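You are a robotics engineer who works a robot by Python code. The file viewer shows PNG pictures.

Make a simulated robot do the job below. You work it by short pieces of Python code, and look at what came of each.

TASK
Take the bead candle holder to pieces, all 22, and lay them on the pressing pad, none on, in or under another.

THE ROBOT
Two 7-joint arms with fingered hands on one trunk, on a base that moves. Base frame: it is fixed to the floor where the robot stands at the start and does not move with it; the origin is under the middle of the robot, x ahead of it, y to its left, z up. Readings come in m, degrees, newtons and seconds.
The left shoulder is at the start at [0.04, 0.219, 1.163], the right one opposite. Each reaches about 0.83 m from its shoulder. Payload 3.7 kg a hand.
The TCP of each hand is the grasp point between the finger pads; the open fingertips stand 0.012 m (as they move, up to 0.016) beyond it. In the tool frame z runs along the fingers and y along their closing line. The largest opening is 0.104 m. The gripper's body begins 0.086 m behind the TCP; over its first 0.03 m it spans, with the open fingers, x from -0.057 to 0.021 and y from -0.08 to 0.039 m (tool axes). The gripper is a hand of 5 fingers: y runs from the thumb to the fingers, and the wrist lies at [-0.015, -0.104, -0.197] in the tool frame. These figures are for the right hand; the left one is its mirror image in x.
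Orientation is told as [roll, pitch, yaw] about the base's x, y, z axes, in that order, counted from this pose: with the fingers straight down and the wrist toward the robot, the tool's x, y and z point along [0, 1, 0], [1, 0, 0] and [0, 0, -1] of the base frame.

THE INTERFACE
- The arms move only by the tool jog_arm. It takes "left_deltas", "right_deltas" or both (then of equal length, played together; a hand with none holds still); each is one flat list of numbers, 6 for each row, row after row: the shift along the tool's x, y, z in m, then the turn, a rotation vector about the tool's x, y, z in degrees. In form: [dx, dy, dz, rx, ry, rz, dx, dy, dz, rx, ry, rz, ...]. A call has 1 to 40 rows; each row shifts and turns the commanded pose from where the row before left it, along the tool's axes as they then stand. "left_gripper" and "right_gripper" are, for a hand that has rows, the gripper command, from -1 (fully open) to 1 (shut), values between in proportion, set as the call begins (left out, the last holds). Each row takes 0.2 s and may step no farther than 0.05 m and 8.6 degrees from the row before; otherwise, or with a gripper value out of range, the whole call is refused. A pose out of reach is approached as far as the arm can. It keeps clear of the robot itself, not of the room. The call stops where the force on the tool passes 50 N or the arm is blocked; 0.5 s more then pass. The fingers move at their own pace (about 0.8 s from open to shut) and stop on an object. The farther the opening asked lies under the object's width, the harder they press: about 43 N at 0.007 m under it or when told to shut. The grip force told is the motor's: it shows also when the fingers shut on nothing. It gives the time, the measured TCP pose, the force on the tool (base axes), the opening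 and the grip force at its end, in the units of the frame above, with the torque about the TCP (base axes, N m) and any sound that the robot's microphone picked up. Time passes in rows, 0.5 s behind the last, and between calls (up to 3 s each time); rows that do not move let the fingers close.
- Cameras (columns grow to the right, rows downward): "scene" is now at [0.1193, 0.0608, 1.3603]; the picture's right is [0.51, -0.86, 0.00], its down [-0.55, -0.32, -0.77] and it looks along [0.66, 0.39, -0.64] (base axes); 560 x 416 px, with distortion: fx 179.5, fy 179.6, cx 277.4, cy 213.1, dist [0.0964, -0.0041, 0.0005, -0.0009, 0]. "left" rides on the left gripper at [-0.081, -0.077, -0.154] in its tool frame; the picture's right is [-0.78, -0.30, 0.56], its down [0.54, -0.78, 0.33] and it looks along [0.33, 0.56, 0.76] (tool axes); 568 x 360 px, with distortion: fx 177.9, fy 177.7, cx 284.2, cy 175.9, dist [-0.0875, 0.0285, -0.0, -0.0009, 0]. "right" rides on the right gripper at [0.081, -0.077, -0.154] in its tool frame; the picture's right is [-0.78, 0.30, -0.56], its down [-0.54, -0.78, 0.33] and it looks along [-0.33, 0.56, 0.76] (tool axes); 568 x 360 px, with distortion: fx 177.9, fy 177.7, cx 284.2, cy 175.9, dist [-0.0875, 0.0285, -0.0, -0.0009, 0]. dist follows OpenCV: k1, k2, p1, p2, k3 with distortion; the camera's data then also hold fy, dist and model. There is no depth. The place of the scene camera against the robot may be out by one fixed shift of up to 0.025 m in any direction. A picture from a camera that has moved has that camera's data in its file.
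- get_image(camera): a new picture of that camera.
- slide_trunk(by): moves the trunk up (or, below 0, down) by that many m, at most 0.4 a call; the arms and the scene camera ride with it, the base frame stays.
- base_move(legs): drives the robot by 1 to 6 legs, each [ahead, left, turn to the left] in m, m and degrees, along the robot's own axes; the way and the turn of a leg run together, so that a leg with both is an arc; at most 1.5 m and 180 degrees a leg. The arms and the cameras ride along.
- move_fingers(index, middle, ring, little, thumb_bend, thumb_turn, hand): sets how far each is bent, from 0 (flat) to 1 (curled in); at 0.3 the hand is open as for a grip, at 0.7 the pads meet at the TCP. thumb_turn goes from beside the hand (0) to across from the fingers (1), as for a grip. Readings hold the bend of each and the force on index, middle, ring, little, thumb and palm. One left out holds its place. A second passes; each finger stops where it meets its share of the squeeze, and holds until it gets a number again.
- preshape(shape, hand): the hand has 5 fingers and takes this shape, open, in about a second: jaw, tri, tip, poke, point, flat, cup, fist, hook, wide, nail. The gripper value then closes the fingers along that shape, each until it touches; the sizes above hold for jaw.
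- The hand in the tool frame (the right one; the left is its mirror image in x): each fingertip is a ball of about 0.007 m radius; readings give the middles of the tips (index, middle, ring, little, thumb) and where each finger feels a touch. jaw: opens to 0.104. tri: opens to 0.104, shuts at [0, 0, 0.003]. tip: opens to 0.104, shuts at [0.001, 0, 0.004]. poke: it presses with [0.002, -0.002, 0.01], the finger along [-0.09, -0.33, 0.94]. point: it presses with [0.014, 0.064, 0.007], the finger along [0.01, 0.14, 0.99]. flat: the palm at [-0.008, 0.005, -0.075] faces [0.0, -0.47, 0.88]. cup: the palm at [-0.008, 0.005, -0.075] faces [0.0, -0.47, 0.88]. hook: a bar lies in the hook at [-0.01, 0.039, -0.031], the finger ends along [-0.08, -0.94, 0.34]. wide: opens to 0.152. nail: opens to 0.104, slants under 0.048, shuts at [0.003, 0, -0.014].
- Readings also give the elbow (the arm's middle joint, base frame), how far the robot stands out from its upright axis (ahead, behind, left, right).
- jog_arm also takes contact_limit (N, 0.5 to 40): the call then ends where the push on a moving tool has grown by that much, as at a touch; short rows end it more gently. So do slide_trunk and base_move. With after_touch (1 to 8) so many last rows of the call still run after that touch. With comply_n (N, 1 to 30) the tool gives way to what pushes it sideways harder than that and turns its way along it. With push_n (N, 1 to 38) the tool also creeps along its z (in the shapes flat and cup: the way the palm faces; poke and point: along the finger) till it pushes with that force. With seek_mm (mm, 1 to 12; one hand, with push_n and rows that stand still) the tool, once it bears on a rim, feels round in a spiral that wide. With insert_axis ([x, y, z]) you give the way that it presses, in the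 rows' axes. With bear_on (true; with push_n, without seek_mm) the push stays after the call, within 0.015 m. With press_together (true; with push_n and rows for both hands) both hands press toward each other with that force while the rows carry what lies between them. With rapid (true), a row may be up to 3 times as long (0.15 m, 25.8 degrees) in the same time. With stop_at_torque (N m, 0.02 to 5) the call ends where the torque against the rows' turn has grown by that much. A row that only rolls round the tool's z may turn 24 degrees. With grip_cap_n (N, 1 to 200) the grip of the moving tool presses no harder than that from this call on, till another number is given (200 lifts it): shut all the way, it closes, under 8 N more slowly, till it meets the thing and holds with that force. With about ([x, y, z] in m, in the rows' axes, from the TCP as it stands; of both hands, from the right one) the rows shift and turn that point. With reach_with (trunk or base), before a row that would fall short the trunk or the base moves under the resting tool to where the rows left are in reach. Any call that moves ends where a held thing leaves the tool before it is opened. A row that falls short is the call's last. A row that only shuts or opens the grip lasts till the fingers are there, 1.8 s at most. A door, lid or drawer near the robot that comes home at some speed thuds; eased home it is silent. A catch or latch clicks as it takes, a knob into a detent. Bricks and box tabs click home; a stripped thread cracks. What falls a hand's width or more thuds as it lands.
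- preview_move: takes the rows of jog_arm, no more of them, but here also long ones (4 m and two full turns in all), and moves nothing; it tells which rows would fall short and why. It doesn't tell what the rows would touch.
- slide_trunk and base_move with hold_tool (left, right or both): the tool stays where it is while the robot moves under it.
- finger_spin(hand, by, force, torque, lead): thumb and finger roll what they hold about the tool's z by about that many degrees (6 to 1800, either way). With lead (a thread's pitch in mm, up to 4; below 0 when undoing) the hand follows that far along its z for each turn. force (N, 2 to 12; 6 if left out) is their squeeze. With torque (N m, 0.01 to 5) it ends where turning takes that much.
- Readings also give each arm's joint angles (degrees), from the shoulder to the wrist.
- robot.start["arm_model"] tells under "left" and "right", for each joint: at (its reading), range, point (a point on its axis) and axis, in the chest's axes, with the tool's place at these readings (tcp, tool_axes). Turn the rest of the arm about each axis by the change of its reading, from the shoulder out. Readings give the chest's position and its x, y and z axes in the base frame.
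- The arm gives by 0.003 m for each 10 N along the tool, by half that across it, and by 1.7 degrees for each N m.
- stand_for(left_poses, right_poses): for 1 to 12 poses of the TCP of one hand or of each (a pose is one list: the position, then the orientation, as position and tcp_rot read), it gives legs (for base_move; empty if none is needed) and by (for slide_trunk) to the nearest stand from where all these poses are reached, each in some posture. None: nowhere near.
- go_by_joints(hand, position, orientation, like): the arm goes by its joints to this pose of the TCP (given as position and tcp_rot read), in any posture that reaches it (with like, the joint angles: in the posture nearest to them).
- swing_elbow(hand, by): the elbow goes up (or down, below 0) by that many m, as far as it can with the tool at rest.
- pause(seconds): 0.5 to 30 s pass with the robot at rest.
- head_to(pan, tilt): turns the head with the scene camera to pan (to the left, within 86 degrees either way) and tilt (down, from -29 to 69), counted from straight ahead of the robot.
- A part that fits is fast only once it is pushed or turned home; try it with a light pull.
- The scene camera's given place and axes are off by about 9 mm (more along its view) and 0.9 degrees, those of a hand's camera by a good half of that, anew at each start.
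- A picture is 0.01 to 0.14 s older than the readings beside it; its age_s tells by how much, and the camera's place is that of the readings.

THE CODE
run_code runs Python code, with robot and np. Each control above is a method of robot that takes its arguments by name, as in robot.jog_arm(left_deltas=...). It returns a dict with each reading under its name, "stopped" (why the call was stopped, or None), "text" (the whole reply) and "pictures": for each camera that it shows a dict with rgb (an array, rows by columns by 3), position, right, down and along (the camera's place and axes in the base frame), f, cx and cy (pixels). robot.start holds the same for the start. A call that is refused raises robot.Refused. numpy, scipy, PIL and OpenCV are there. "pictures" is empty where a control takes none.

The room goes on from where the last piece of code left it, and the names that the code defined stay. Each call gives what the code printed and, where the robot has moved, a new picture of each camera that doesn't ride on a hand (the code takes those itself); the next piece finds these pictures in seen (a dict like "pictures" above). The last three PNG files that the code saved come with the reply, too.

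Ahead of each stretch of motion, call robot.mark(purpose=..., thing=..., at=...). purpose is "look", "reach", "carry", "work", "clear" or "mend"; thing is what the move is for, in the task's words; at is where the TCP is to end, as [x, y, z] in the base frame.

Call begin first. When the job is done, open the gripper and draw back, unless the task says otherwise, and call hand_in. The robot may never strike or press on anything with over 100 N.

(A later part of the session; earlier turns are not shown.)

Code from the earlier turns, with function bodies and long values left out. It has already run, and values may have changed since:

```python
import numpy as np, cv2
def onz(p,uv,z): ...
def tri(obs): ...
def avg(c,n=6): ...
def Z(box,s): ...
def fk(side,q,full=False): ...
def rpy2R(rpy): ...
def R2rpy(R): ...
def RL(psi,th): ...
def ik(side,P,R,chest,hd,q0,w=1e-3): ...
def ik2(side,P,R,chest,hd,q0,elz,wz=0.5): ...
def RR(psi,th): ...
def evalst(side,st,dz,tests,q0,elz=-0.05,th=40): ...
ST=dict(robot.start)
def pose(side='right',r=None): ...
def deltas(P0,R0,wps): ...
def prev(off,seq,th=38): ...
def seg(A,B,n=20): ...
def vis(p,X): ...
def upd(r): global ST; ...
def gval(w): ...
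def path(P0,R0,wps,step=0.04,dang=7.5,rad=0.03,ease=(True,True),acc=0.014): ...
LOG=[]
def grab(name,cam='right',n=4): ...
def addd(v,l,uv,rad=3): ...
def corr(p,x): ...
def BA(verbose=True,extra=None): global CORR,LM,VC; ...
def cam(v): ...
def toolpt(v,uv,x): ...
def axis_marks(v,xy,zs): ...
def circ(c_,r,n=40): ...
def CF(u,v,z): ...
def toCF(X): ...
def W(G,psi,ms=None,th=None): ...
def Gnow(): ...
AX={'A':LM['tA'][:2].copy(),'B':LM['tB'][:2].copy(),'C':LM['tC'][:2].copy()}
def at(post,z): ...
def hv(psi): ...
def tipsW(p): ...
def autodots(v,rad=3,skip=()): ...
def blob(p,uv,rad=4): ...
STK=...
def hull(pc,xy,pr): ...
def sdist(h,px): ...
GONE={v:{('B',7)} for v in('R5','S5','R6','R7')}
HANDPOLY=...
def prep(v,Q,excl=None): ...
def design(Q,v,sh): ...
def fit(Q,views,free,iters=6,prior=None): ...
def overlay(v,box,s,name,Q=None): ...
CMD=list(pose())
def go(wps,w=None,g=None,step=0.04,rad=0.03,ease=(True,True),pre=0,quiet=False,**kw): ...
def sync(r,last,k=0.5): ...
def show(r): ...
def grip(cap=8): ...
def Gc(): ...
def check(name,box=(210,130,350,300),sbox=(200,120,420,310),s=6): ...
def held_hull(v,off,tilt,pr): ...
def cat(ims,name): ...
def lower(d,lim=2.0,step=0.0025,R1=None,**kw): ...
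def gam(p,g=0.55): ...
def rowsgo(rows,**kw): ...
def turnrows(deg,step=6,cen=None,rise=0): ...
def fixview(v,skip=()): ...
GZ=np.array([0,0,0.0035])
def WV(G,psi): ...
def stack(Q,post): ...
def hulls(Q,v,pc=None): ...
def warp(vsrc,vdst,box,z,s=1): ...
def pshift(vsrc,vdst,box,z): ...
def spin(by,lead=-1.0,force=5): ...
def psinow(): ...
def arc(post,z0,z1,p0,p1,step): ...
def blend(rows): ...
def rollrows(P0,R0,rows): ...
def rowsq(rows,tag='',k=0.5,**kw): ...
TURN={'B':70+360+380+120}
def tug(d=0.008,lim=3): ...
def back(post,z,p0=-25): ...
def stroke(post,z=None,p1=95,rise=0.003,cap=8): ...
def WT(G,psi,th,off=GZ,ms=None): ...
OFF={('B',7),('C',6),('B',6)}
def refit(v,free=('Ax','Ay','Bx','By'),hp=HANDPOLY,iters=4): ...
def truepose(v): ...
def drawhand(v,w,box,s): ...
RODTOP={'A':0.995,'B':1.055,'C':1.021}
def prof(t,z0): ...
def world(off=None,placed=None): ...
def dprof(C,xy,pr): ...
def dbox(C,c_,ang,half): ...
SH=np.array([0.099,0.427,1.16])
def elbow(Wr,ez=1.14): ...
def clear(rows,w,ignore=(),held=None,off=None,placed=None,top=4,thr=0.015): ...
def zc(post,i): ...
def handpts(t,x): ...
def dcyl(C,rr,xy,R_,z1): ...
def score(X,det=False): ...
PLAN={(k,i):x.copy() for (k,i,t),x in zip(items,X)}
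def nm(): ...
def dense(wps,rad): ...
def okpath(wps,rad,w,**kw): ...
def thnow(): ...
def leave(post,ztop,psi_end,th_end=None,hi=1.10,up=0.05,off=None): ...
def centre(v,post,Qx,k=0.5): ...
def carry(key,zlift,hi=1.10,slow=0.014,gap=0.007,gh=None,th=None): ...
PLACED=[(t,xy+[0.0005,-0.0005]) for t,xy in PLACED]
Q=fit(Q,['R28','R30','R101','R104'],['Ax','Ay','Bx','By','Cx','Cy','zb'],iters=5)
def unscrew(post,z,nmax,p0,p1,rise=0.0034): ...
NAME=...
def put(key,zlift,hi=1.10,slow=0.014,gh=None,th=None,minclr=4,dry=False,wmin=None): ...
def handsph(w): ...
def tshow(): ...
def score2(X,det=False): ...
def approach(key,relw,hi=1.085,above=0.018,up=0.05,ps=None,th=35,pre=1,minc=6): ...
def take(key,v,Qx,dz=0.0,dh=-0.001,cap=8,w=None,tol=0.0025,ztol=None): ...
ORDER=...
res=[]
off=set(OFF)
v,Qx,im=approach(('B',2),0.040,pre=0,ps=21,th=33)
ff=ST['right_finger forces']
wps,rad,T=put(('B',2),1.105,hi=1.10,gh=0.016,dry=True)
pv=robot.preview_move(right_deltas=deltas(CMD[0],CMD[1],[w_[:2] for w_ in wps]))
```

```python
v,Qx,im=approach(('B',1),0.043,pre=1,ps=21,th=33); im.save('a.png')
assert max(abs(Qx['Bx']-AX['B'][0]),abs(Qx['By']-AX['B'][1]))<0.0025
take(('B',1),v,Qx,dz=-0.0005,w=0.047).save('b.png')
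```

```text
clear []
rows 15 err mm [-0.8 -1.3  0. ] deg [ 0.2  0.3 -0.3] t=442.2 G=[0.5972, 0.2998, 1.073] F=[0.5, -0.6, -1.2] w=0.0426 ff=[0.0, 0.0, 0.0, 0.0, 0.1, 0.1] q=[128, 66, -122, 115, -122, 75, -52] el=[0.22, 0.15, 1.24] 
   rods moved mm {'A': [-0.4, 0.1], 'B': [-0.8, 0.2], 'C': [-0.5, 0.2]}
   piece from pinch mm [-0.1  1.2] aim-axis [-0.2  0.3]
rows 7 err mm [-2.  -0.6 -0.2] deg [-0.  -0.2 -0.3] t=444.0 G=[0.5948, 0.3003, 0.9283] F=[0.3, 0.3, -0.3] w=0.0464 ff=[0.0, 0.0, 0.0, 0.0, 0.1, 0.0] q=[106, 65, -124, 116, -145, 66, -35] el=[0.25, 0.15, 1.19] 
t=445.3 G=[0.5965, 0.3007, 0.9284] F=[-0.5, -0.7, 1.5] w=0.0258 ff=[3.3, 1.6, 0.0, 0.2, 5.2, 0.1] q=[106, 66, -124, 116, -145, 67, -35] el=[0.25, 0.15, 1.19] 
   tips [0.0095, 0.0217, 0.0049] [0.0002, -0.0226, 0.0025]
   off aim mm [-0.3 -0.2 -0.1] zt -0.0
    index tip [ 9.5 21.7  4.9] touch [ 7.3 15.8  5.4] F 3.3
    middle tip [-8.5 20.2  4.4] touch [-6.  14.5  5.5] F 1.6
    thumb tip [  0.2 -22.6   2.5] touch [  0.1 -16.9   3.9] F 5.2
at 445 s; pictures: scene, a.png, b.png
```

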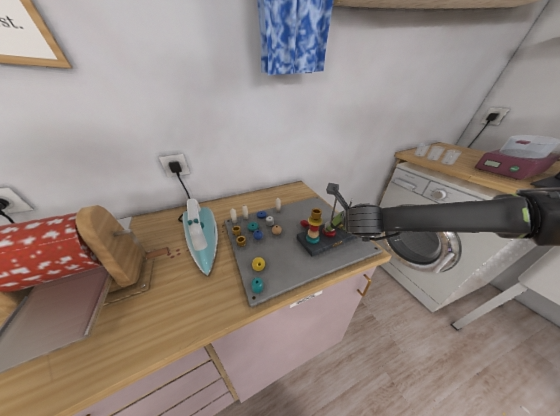

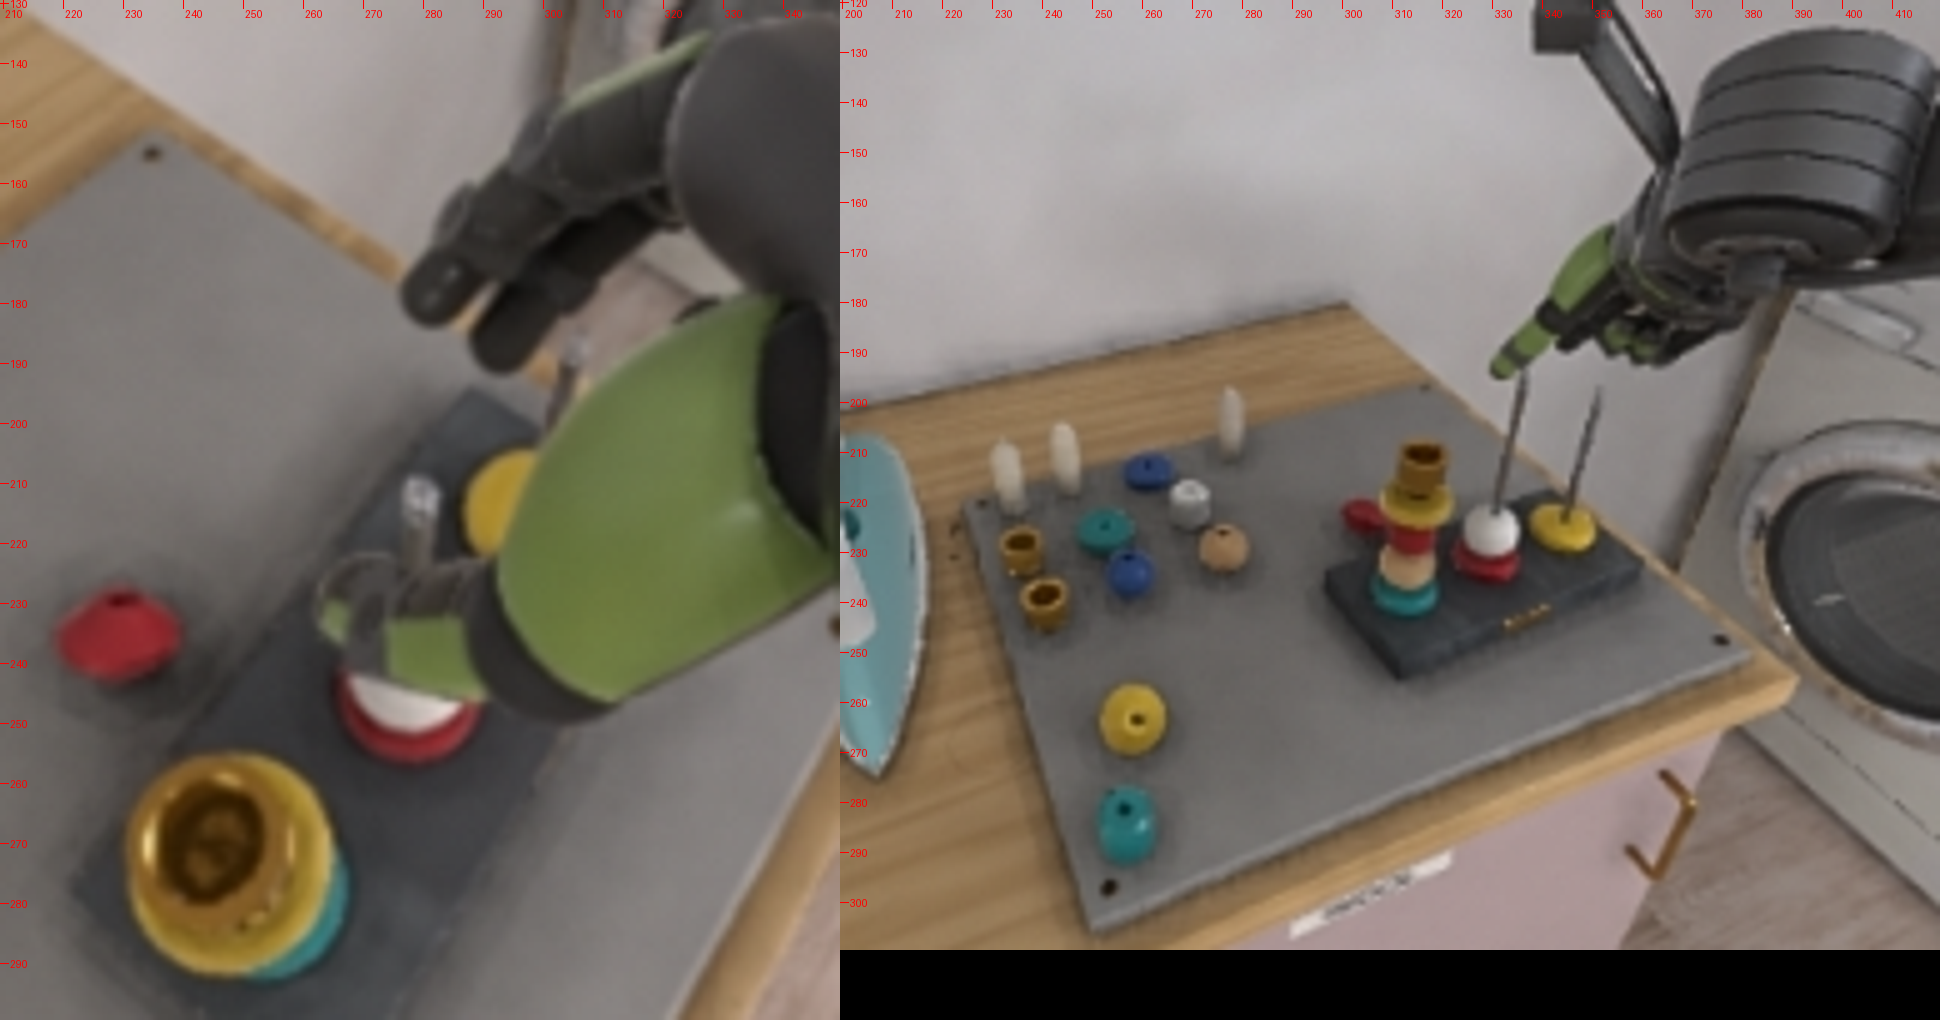

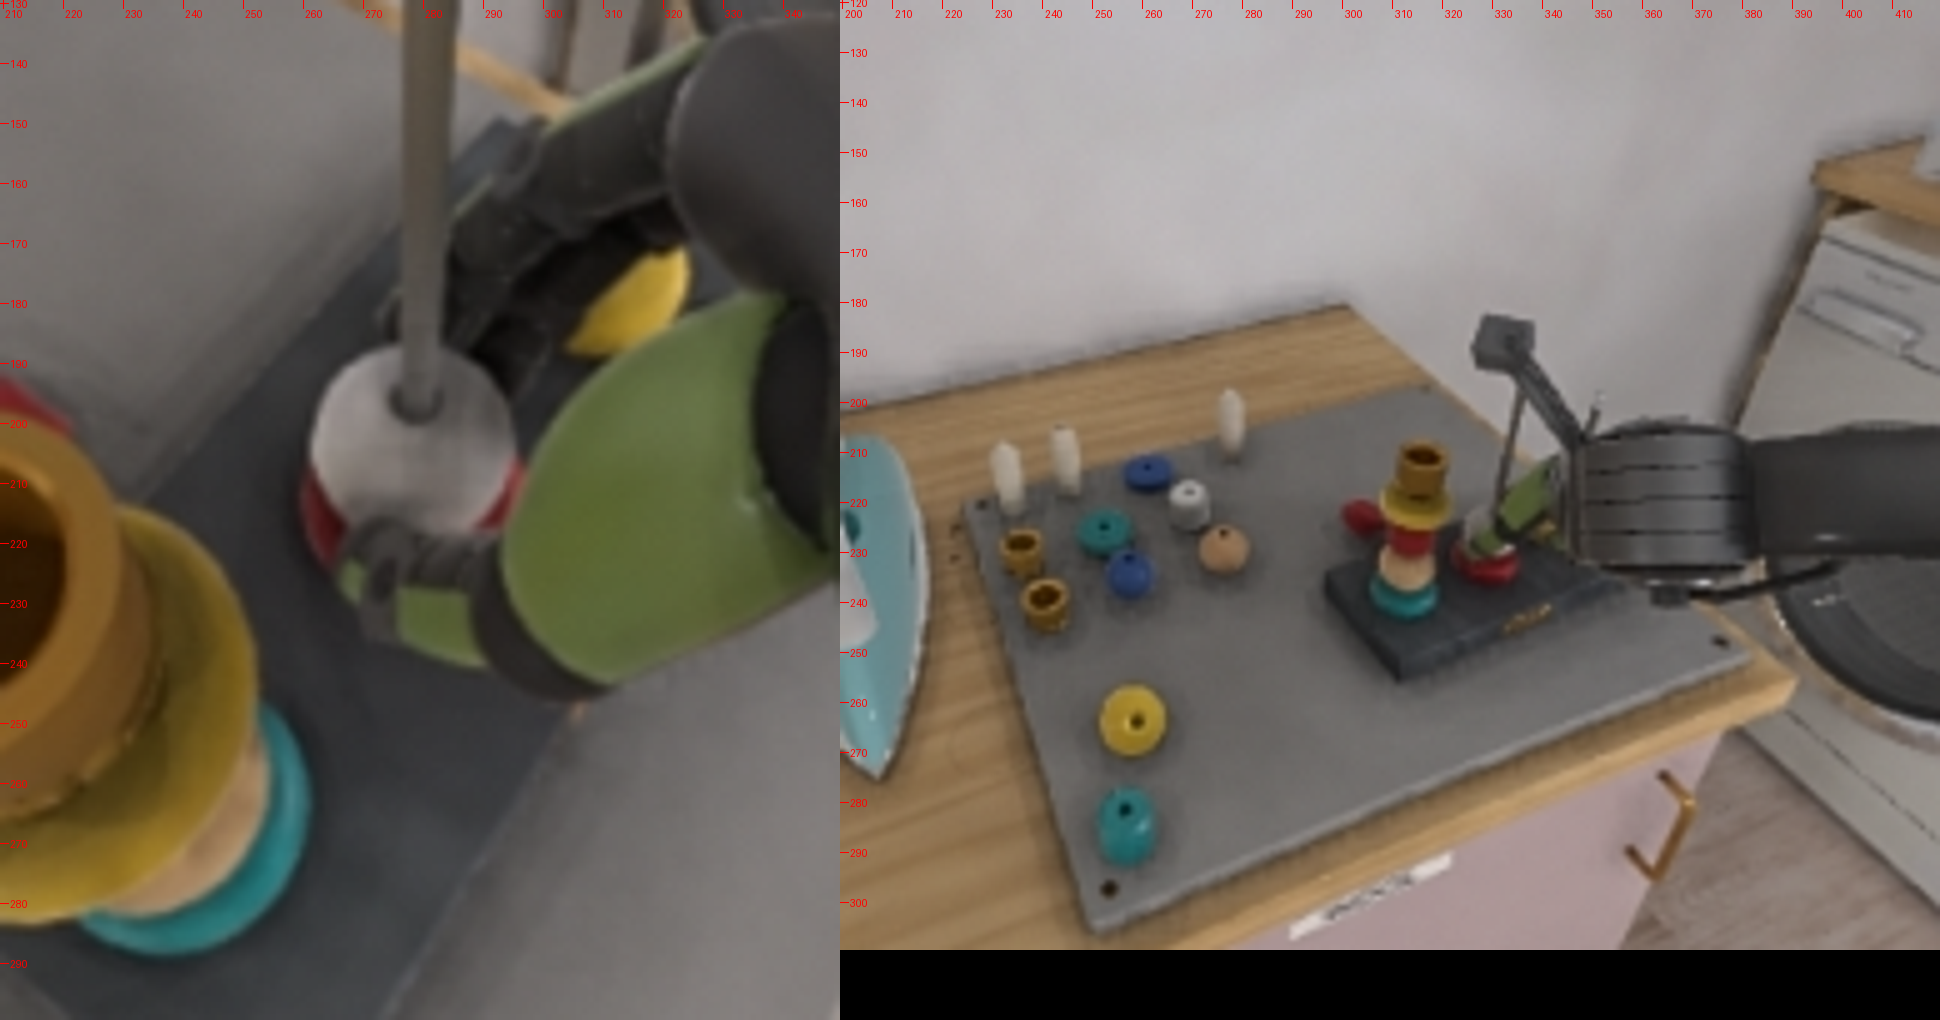

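```python
PLAN[('B',1)][2]=8
wps,rad,T=put(('B',1),1.108,hi=1.10,gh=0.016,dry=True)
pv=robot.preview_move(right_deltas=deltas(CMD[0],CMD[1],[w_[:2] for w_ in wps])); assert 'every row is in reach' in pv['text']
r=put(('B',1),1.108,hi=1.10,gh=0.016,slow=0.016); tshow()
check(nm()).save('a.png')
```

```text
clear [(-20, 'rodB', 'held')]
24
   clear [(-20, 'rodB', 'held')]
rows 22 err mm [0.  0.4 1.4] deg [0.1 0.1 0.3] t=450.7 G=[0.6231, 0.5267, 0.8976] F=[0.7, 0.7, -0.1] w=0.0287 ff=[5.1, 3.1, 0.0, 0.0, 7.7, 0.1] q=[98, 18, -120, 99, -127, 89, -4] el=[0.41, 0.35, 1.19] 
STOP: stopped in row 6 (right hand): the force on the tool changed by as much as was asked; the commanded pose now l t=452.3 G=[0.6226, 0.5256, 0.8901] F=[-0.6, 0.7, -0.6] w=0.0295 ff=[5.3, 3.0, 0.0, 0.1, 8.0, 0.0] q=[97, 18, -120, 98, -128, 89, -3] el=[0.41, 0.35, 1.19] 
   placed at [0.1517 0.3368 0.8901] h 0.0169
    index tip [ 8.7 21.3  4.5] touch [ 8.2 16.2  3.8] F 5.3
    middle tip [-9.3 19.7  2.4] touch [-6.2 14.9  4.2] F 3.0
    thumb tip [  1.  -21.7   3. ] touch [  0.2 -16.8   2.8] F 8.0
at 452 s; pictures: scene, a.png
```

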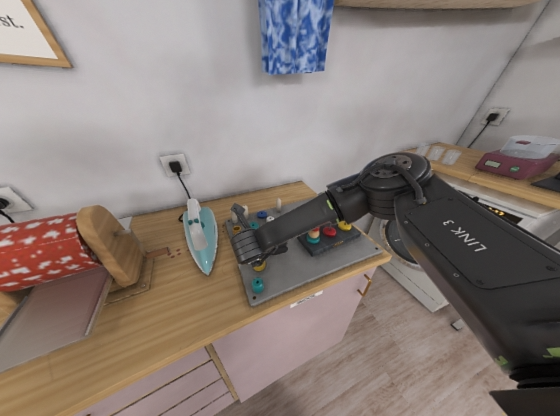

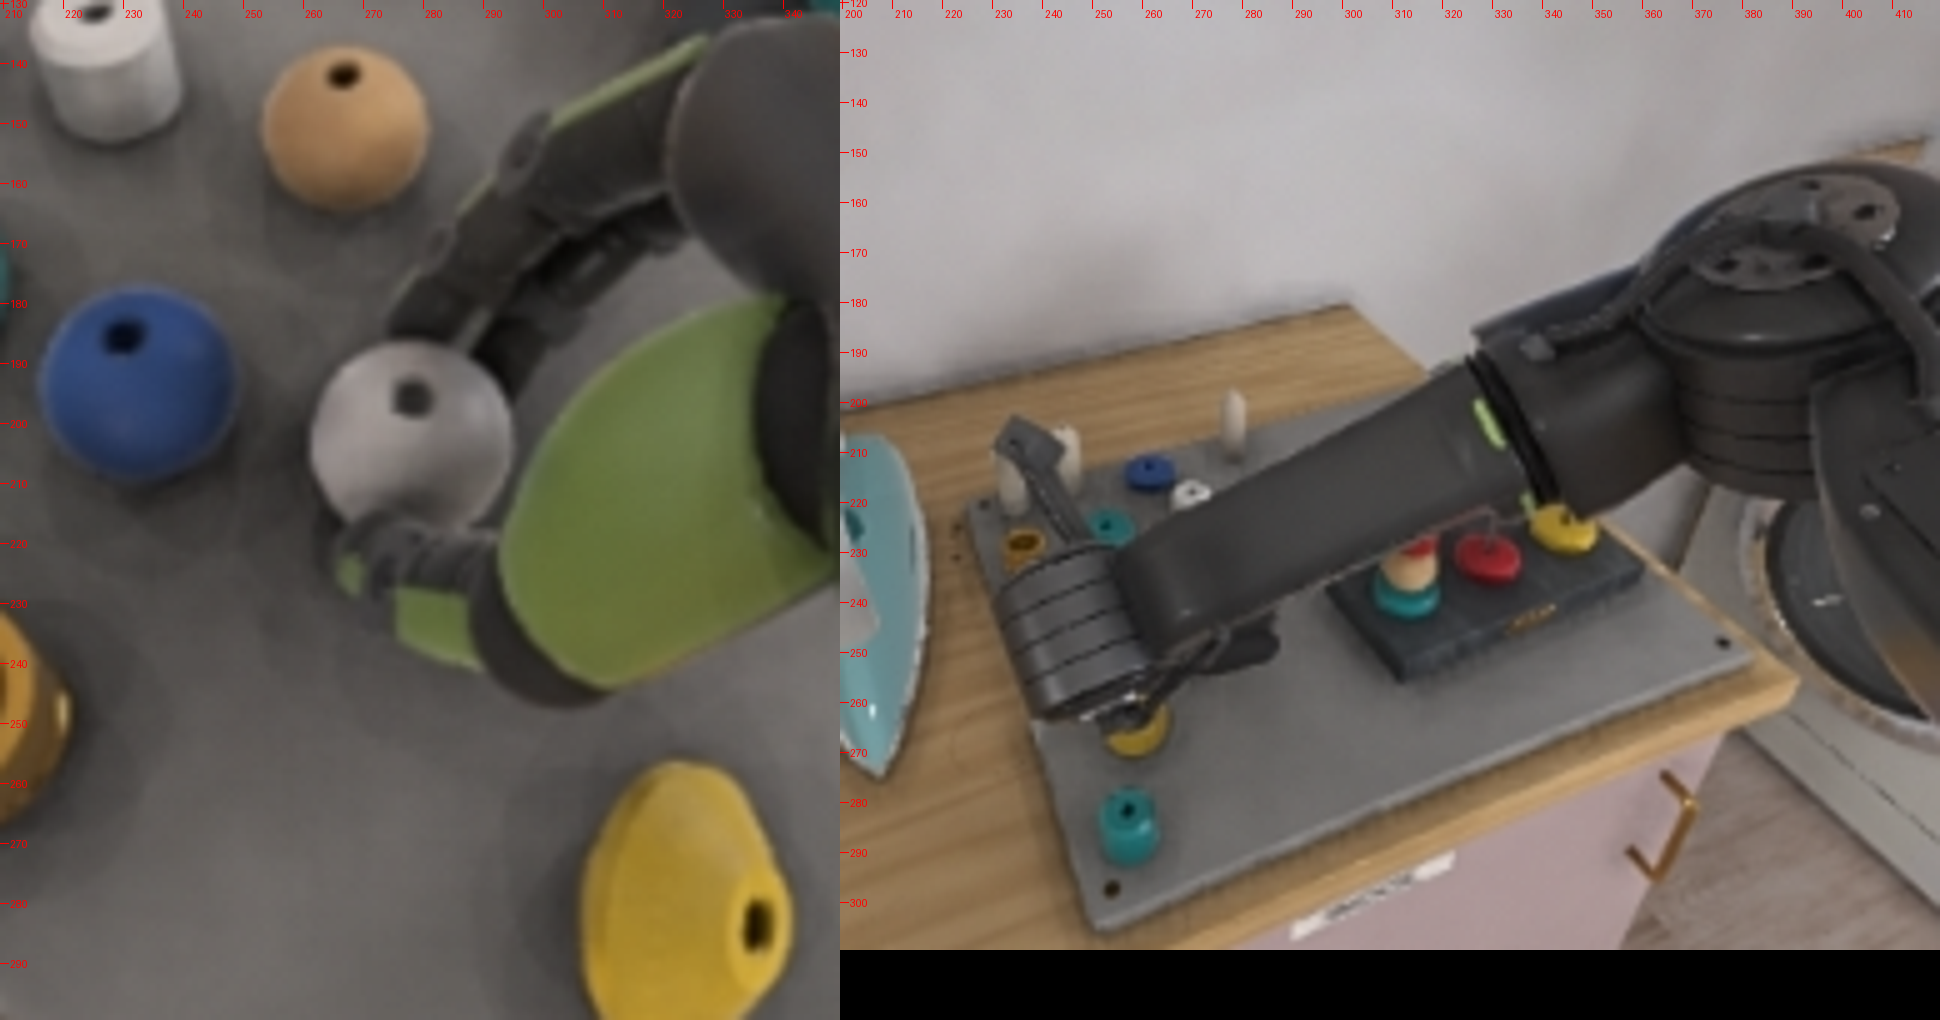

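```python
print(stack(Q,'A')[4],TURN)
for r_ in LOG:
    if 262<r_['clock']<335: print(round(r_['clock'],1),np.round(r_['right_position'],4),r_['right_tcp_rot'],r_['right_width'],r_.get('right_mean force'),r_['right_force'],r_['right_torque'])
z=1.0066
for ps in range(-70,111,15): print(ps,clear([WV(at('A',z),ps)],0.042,ignore=('A4cup',),thr=0.02))
```

```text
('cup', array([[0.01556031, 0.99500914],
       [0.01556031, 1.01828701]]), np.float64(0.9950091391809669), np.float64(1.0182870059101756)) {'B': 1290, 'C': np.float64(1120.0)}
265.2 [0.607  0.2324 1.0707] [-0.3, -0.3, -134.4] 0.0435 None [-0.3, -0.2, 0.3] [-0.01, 0.01, 0.01]
266.2 [0.6077 0.231  1.0362] [-0.3, -0.3, -134.4] 0.0435 None [0.5, 0.5, 0.5] [0.01, -0.04, -0.02]
271.0 [0.6086 0.2303 1.0368] [-0.1, 0.1, 5.6] 0.0242 [0.25, 0.69, -3.39] [0.1, 1.2, -3.5] [0.03, -0.03, -0.01]
274.7 [0.6099 0.2313 1.037 ] [0.1, 0.1, -134.7] 0.0423 None [0.2, -0.1, -0.4] [0.0, 0.0, 0.03]
278.7 [0.6097 0.2308 1.038 ] [-0.2, 0.3, 5.4] 0.0229 [0.47, 0.71, -2.16] [1.8, 0.8, -2.1] [0.0, -0.05, 0.0]
282.4 [0.609  0.2324 1.0357] [0.0, 0.0, -134.5] 0.0392 None [0.2, -0.1, 0.8] [-0.02, -0.02, -0.01]
286.6 [0.6095 0.2308 1.0383] [-0.2, 0.0, 5.8] 0.0197 [1.2, 1.02, -4.74] [1.9, -0.1, -4.2] [0.01, -0.05, -0.01]
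290.8 [0.6087 0.232  1.0381] [0.1, 0.1, -134.5] 0.0409 None [0.1, 0.4, 0.0] [0.0, 0.0, 0.03]
295.0 [0.6098 0.2323 1.0389] [-0.1, 0.0, 5.4] 0.0209 [1.06, -0.6, -3.17] [0.9, -1.5, -3.2] [0.0, -0.01, -0.06]
299.3 [0.609  0.2326 1.0367] [-0.1, -0.1, -134.3] 0.0424 None [0.2, 0.6, -0.1] [-0.01, -0.04, 0.01]
303.7 [0.6084 0.2313 1.0385] [-0.2, 0.0, 5.9] 0.0232 [-1.65, 1.35, -3.27] [-1.2, 1.3, -4.3] [0.02, 0.02, -0.02]
308.2 [0.61   0.2321 1.0381] [0.0, -0.1, -134.4] 0.0424 None [-0.2, 0.6, -0.2] [0.04, 0.03, -0.01]
312.4 [0.6089 0.23   1.0386] [-0.1, 0.1, 5.4] 0.0232 [-0.11, -0.63, -2.79] [-1.0, -1.4, -2.2] [0.0, -0.04, -0.09]
316.2 [0.609  0.2319 1.0402] [0.2, 0.0, -134.3] 0.0399 None [-0.1, -0.7, 0.5] [-0.01, 0.01, 0.02]
320.4 [0.6085 0.2311 1.0386] [0.0, -0.2, 5.7] 0.0208 [2.05, -0.38, -3.04] [2.5, -0.3, -2.7] [0.03, -0.02, -0.04]
323.9 [0.608  0.2329 1.0381] [0.1, -0.1, -134.5] 0.0424 None [0.4, -0.2, -0.3] [-0.03, 0.01, 0.0]
328.9 [0.6085 0.2312 1.0422] [-0.1, -0.1, 5.7] 0.0212 [0.5, -0.01, -0.53] [0.3, -0.5, -1.0] [0.01, 0.02, 0.01]
330.0 [0.6075 0.2326 1.0559] [-0.1, -0.1, 5.7] 0.0212 None [-0.7, 0.2, -1.1] [0.0, 0.03, 0.05]
334.3 [0.6602 0.6048 0.9057] [-0.1, 0.2, -16.3] 0.0219 None [-0.1, 0.2, -1.1] [-0.01, -0.03, 0.0]
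-70 [(15, 'A3disc', 'thumb')]
-55 [(15, 'A3disc', 'thumb')]
-40 [(15, 'A3disc', 'thumb')]
-25 [(15, 'A3disc', 'thumb')]
-10 [(15, 'A3disc', 'thumb'), (18, 'rodB', 'index')]
5 [(15, 'A3disc', 'thumb'), (18, 'rodB', 'middle')]
20 [(15, 'A3disc', 'thumb'), (16, 'rodB', 'middle')]
35 [(15, 'A3disc', 'thumb')]
50 [(15, 'rodB', 'little'), (15, 'A3disc', 'thumb')]
65 [(8, 'rodB', 'little'), (15, 'A3disc', 'thumb')]
80 [(12, 'rodB', 'little'), (15, 'A3disc', 'thumb')]
95 [(15, 'A3disc', 'thumb'), (18, 'rodB', 'little')]
110 [(15, 'A3disc', 'thumb'), (20, 'rodB', 'little')]
at 452 s; pictures: none, as the robot has not moved
```

```python
for r_ in LOG:
    if 270<r_['clock']<283: print(r_['right_joint angles'],r_['right_elbow'],r_['chest position'])
print([ (j['range']) for j in robot.start['arm_model']['right']['joints']] if 'joints' in robot.start['arm_model']['right'] else robot.start['arm_model']['right'].keys())
zA=1.0066
for p0,p1 in ((-60,90),(-70,55),(-85,55),(-100,55)):
    wps,rad=leave('A',1.04,p0,th_end=0,hi=1.085)
    seq=[w_[:2] for w_ in wps]+[WV(at('A',zA),p0),WV(at('A',zA),(p0+p1)/2),WV(at('A',zA),p1),WV(at('A',zA),(p0+p1)/2),WV(at('A',zA),p0)]
    pv=robot.preview_move(right_deltas=deltas(CMD[0],CMD[1],seq)); Wr=seq[-1][0]+seq[-1][1]@np.array([-.015,-.104,-.197])
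    print(p0,p1,np.linalg.norm(Wr-SH).round(3),pv['text'][:400].split('right fingertips')[0])
    okpath(wps,rad,0.047,ignore=('pad',f'p{len(PLACED)-1}ball'))
P,R=WV(at('C',1.0325),-50); print(np.linalg.norm(P+R@np.array([-.015,-.104,-.197])-SH))
```

```text
[122.1, 68.0, -119.3, 87.5, -86.9, 55.3, -166.2] [0.2202, 0.1424, 1.2226] [0.0613, 0.6463, 1.1603]
[107.6, 28.3, -121.7, 41.2, -86.6, 115.9, -42.4] [0.377, 0.2927, 1.2407] [0.0609, 0.6479, 1.1631]
[118.3, 68.7, -114.0, 87.6, -88.8, 57.0, -165.9] [0.221, 0.1415, 1.2195] [0.0604, 0.6465, 1.1633]
[108.3, 27.8, -124.2, 40.9, -84.5, 115.1, -42.8] [0.3775, 0.2941, 1.243] [0.0596, 0.6474, 1.1612]
dict_keys(['at', 'range', 'point', 'axis', 'slides', 'tcp', 'tool_axes'])
-60 90 0.566 every row is in reach

   clear []
-70 55 0.577 right hand would fall short: row 3 (row 3: joint 3, 6 at its end (1 is at the shoulder); short by 0.007 m and 3.0 degrees; another posture of the arm reaches the last pose; with reach_with the robot looks for a place from which the rows are in reach)

   clear []
-85 55 0.59 right hand would fall short: row 3, 4 (row 3: joint 3, 6 at its end (1 is at the shoulder); short by 0.027 m and 12.0 degrees; another posture of the arm reaches the last pose; with reach_with the robot looks for a place from which the rows are in reach)

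   clear []
-100 55 0.597 right hand would fall short: row 3, 4 (row 3: joint 3, 6 at its end (1 is at the shoulder); short by 0.046 m and 23.0 degrees; another posture of the arm reaches the last pose; with reach_with the robot looks for a place from which the rows are in reach)

   clear []
0.5867242067628283
at 452 s; pictures: scene
```

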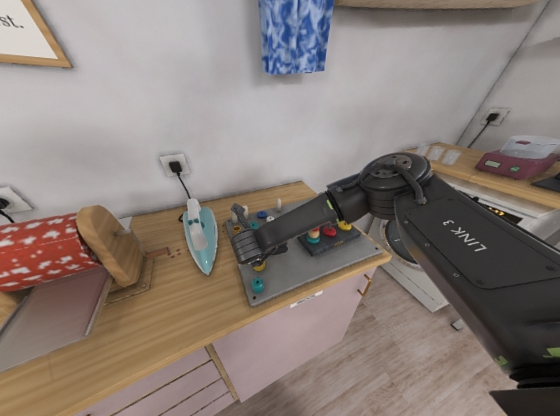

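```python
zA=1.009
print([ (ps,clear([WV(at('A',zA),ps)],0.025,ignore=('A4cup','A3disc'),thr=0.02)) for ps in (55,62,69,76)])
wps,rad=leave('A',1.042,-58,th_end=0,hi=1.075)
c_=okpath(wps,rad,0.047,ignore=('pad',f'p{len(PLACED)-1}ball')); assert c_==[] or c_[0][0]>8
rows=path(CMD[0],CMD[1],wps,rad=rad); pv=robot.preview_move(right_deltas=deltas(CMD[0],CMD[1],rows)); print(len(rows),pv['text'][:200]); assert 'every row is in reach' in pv['text']
robot.mark(purpose='reach',thing=NAME[('A',4)],at=list(WV(at('A',zA),-58)[0]))
r=go(wps,w=0.047,pre=2,rad=rad); assert not r['stopped']
v=nm(); im=check(v); im.save('a.png'); GONE['R'+v]=set(OFF); print(fixview('R'+v)); prep('R'+v,Q,HANDPOLY)
import io,contextlib
with contextlib.redirect_stdout(io.StringIO()): Qx=fit(Q,['R'+v],[a_+b_ for a_ in 'ABC' for b_ in 'xy'],iters=4)
print({a_:((np.array([Qx[a_+'x'],Qx[a_+'y']])-AX[a_])*1000).round(1).tolist() for a_ in 'ABC'})
P,R=truepose('R'+v); print('cup from pinch',((np.array([Qx['Ax'],Qx['Ay']])-(P+R@GZ)[:2])*1000).round(1),'meas-axis',((pose()[0]+pose()[1]@GZ)[:2]-AX['A'])*1000)
```

```text
[(55, [(12, 'rodB', 'little'), (14, 'rodA', 'thumb')]), (62, [(9, 'rodB', 'little'), (14, 'rodA', 'thumb')]), (69, [(9, 'rodB', 'little'), (14, 'rodA', 'thumb')]), (76, [(11, 'rodB', 'little'), (14, 'rodA', 'thumb')])]
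   clear []
15 every row is in reach
right fingertips at the last pose, as now bent (base frame): [[0.574, 0.351, 1.04], [0.564, 0.366, 1.041], [0.573, 0.393, 1.11], [0.567, 0.404, 1.114], [0.603, 0.383, 1.041]]
rows 17 err mm [-1.   1.5 -0.4] deg [-0.  -0.1 -0.2] t=457.0 G=[0.5866, 0.3728, 1.0424] F=[-0.2, 0.0, 0.3] w=0.0479 ff=[0.1, 0.0, 0.0, 0.0, 0.1, 0.0] q=[116, 17, -136, 53, -57, 114, -17] el=[0.38, 0.35, 1.28] 
(['dFR'], array([-0.2, -0.4, -0.2]))
{'A': [0.2, 0.9], 'B': [-0.6, 0.7], 'C': [-0.8, 0.3]}
cup from pinch [0.9 0. ] meas-axis [-0.94436039  1.45963967]
at 457 s; pictures: scene, a.png
```

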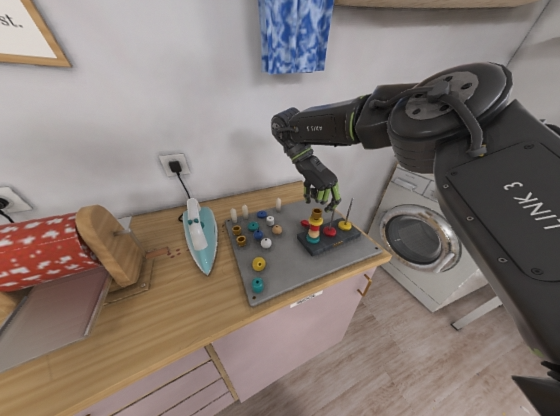

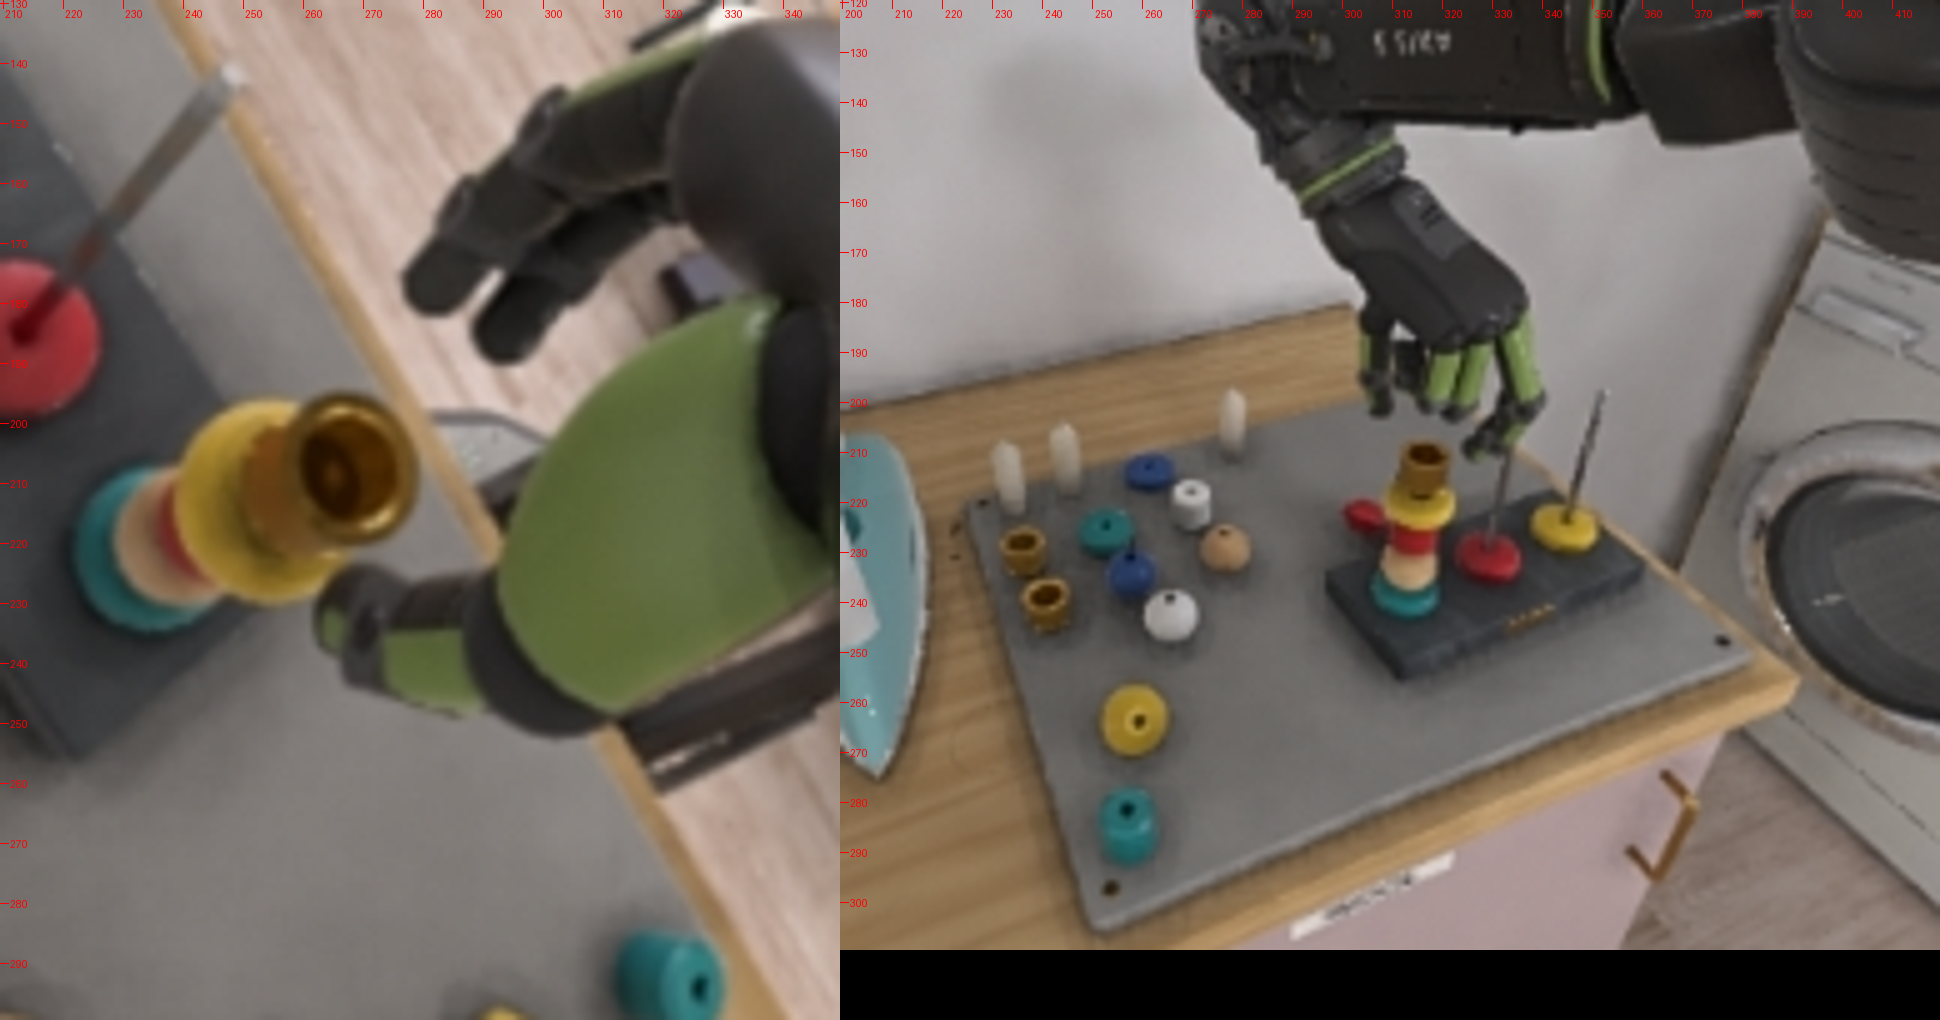

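```python
p0,p1=-58,88
r=go([WV(at('A',zA),p0)],w=0.042,step=0.025); assert not r['stopped']
robot.mark(purpose='work',thing=NAME[('A',4)],at=list(WV(at('A',zA+0.003),p1)[0]))
rows=[tuple(CMD)]+[WV(at('A',zA),p0+d) for d in (3,8,15)]+arc('A',zA,zA+0.003,p0+15,p1,12); rows+=[rows[-1]]*2
r=rowsq(rows,'turn',k=0,right_gripper=1,grip_cap_n=12,stop_at_torque=0.4); print(r.get('right_mean force')); tshow()
TURN['A']=psinow()-p0
check(nm()).save('a.png')
```

```text
rows 3 err mm [-1.4 -1.3 -1.3] deg [-0.1 -0.1 -0.1] t=458.0 G=[0.5862, 0.37, 1.0085] F=[0.2, 0.7, 0.0] w=0.0419 ff=[0.0, 0.0, 0.1, 0.0, 0.0, 0.1] q=[114, 18, -136, 55, -58, 111, -15] el=[0.39, 0.35, 1.27] 
turn  t 462.4 err [-1.8 -1.1 -2.4] psi 88 F [2.0, -1.8, -4.4] T [-0.03, -0.02, -0.04] w 0.0211 ff 6.4 9.3 q [121, 60, -121, 107, -104, 56, -130] el [0.26 0.16 1.24]
[1.58, -1.0, -4.71]
    index tip [ 9.9 16.4  3.7] touch [ 6.6 13.5  4. ] F 6.4
    middle tip [-9.3 15.4  3.9] touch [-6.8 11.6  4.4] F 7.7
    thumb tip [  0.1 -20.2   2.7] touch [ -0.1 -15.    1.4] F 9.3
at 462 s; pictures: scene, a.png
```

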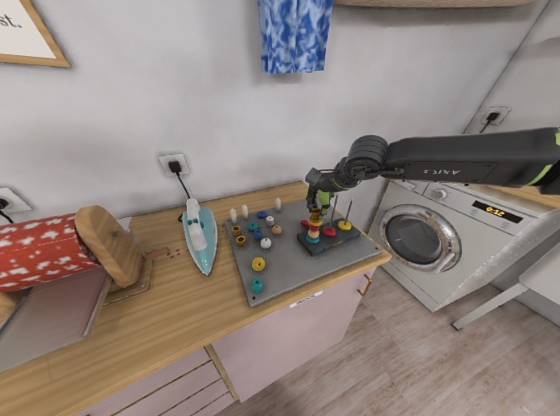

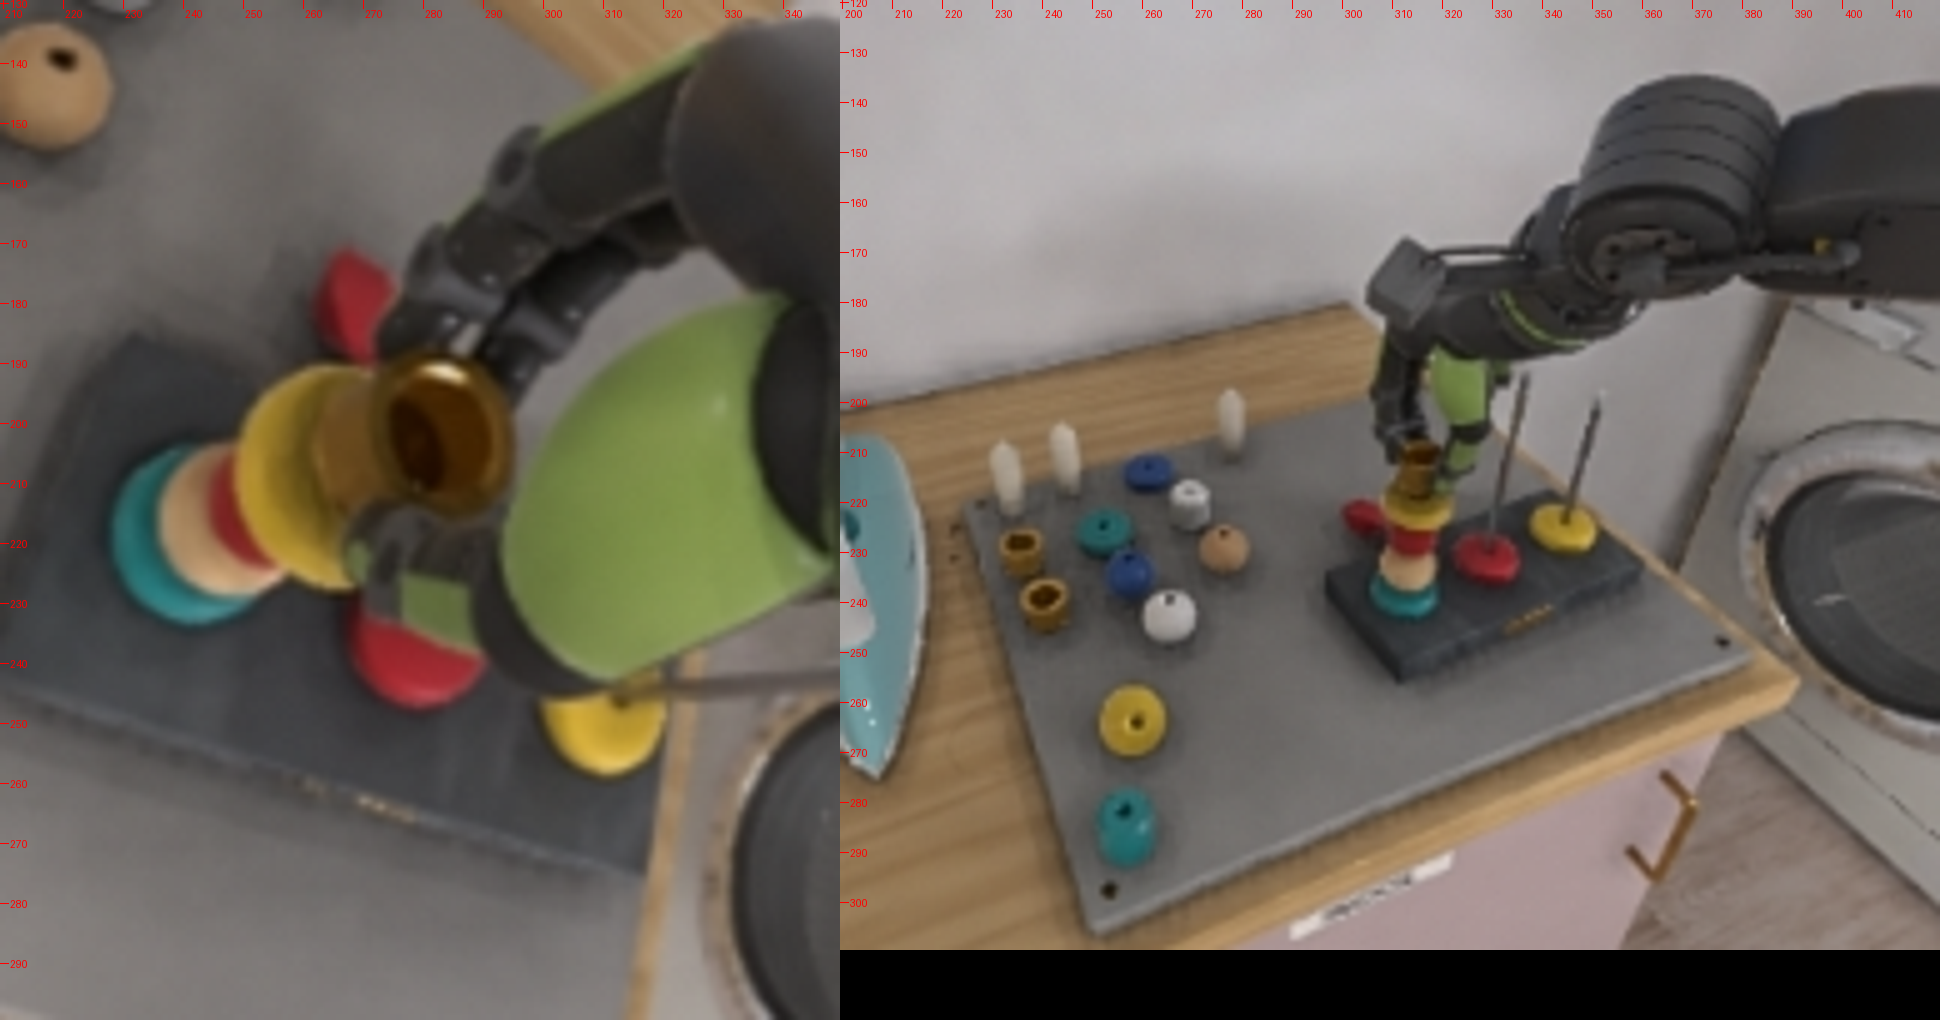

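```python
zA,r=unscrew('A',zA,4,p0,p1,rise=0.003)
check(nm()).save('a.png')
```

```text
back  t 466.9 err [ 0.7 -0.2 -1.2] psi -58 F [-0.8, 1.1, 0.2] T [-0.01, -0.02, -0.01] w 0.0432 ff 0.0 0.1 q [110, 20, -126, 54, -65, 115, -14] el [0.39 0.34 1.25]
turn  t 471.9 err [-1.7 -0.7 -2. ] psi 88 F [0.8, -1.0, -1.5] T [-0.02, 0.0, -0.01] w 0.0227 ff 3.0 5.9 q [124, 59, -124, 107, -103, 54, -130] el [0.25 0.16 1.25]
   total 292 mean F [ 0.49 -1.   -1.55] touch [0.006, 0.0122, 0.004] [-0.0009, -0.0145, 0.0012]
at 472 s; pictures: scene, a.png
```

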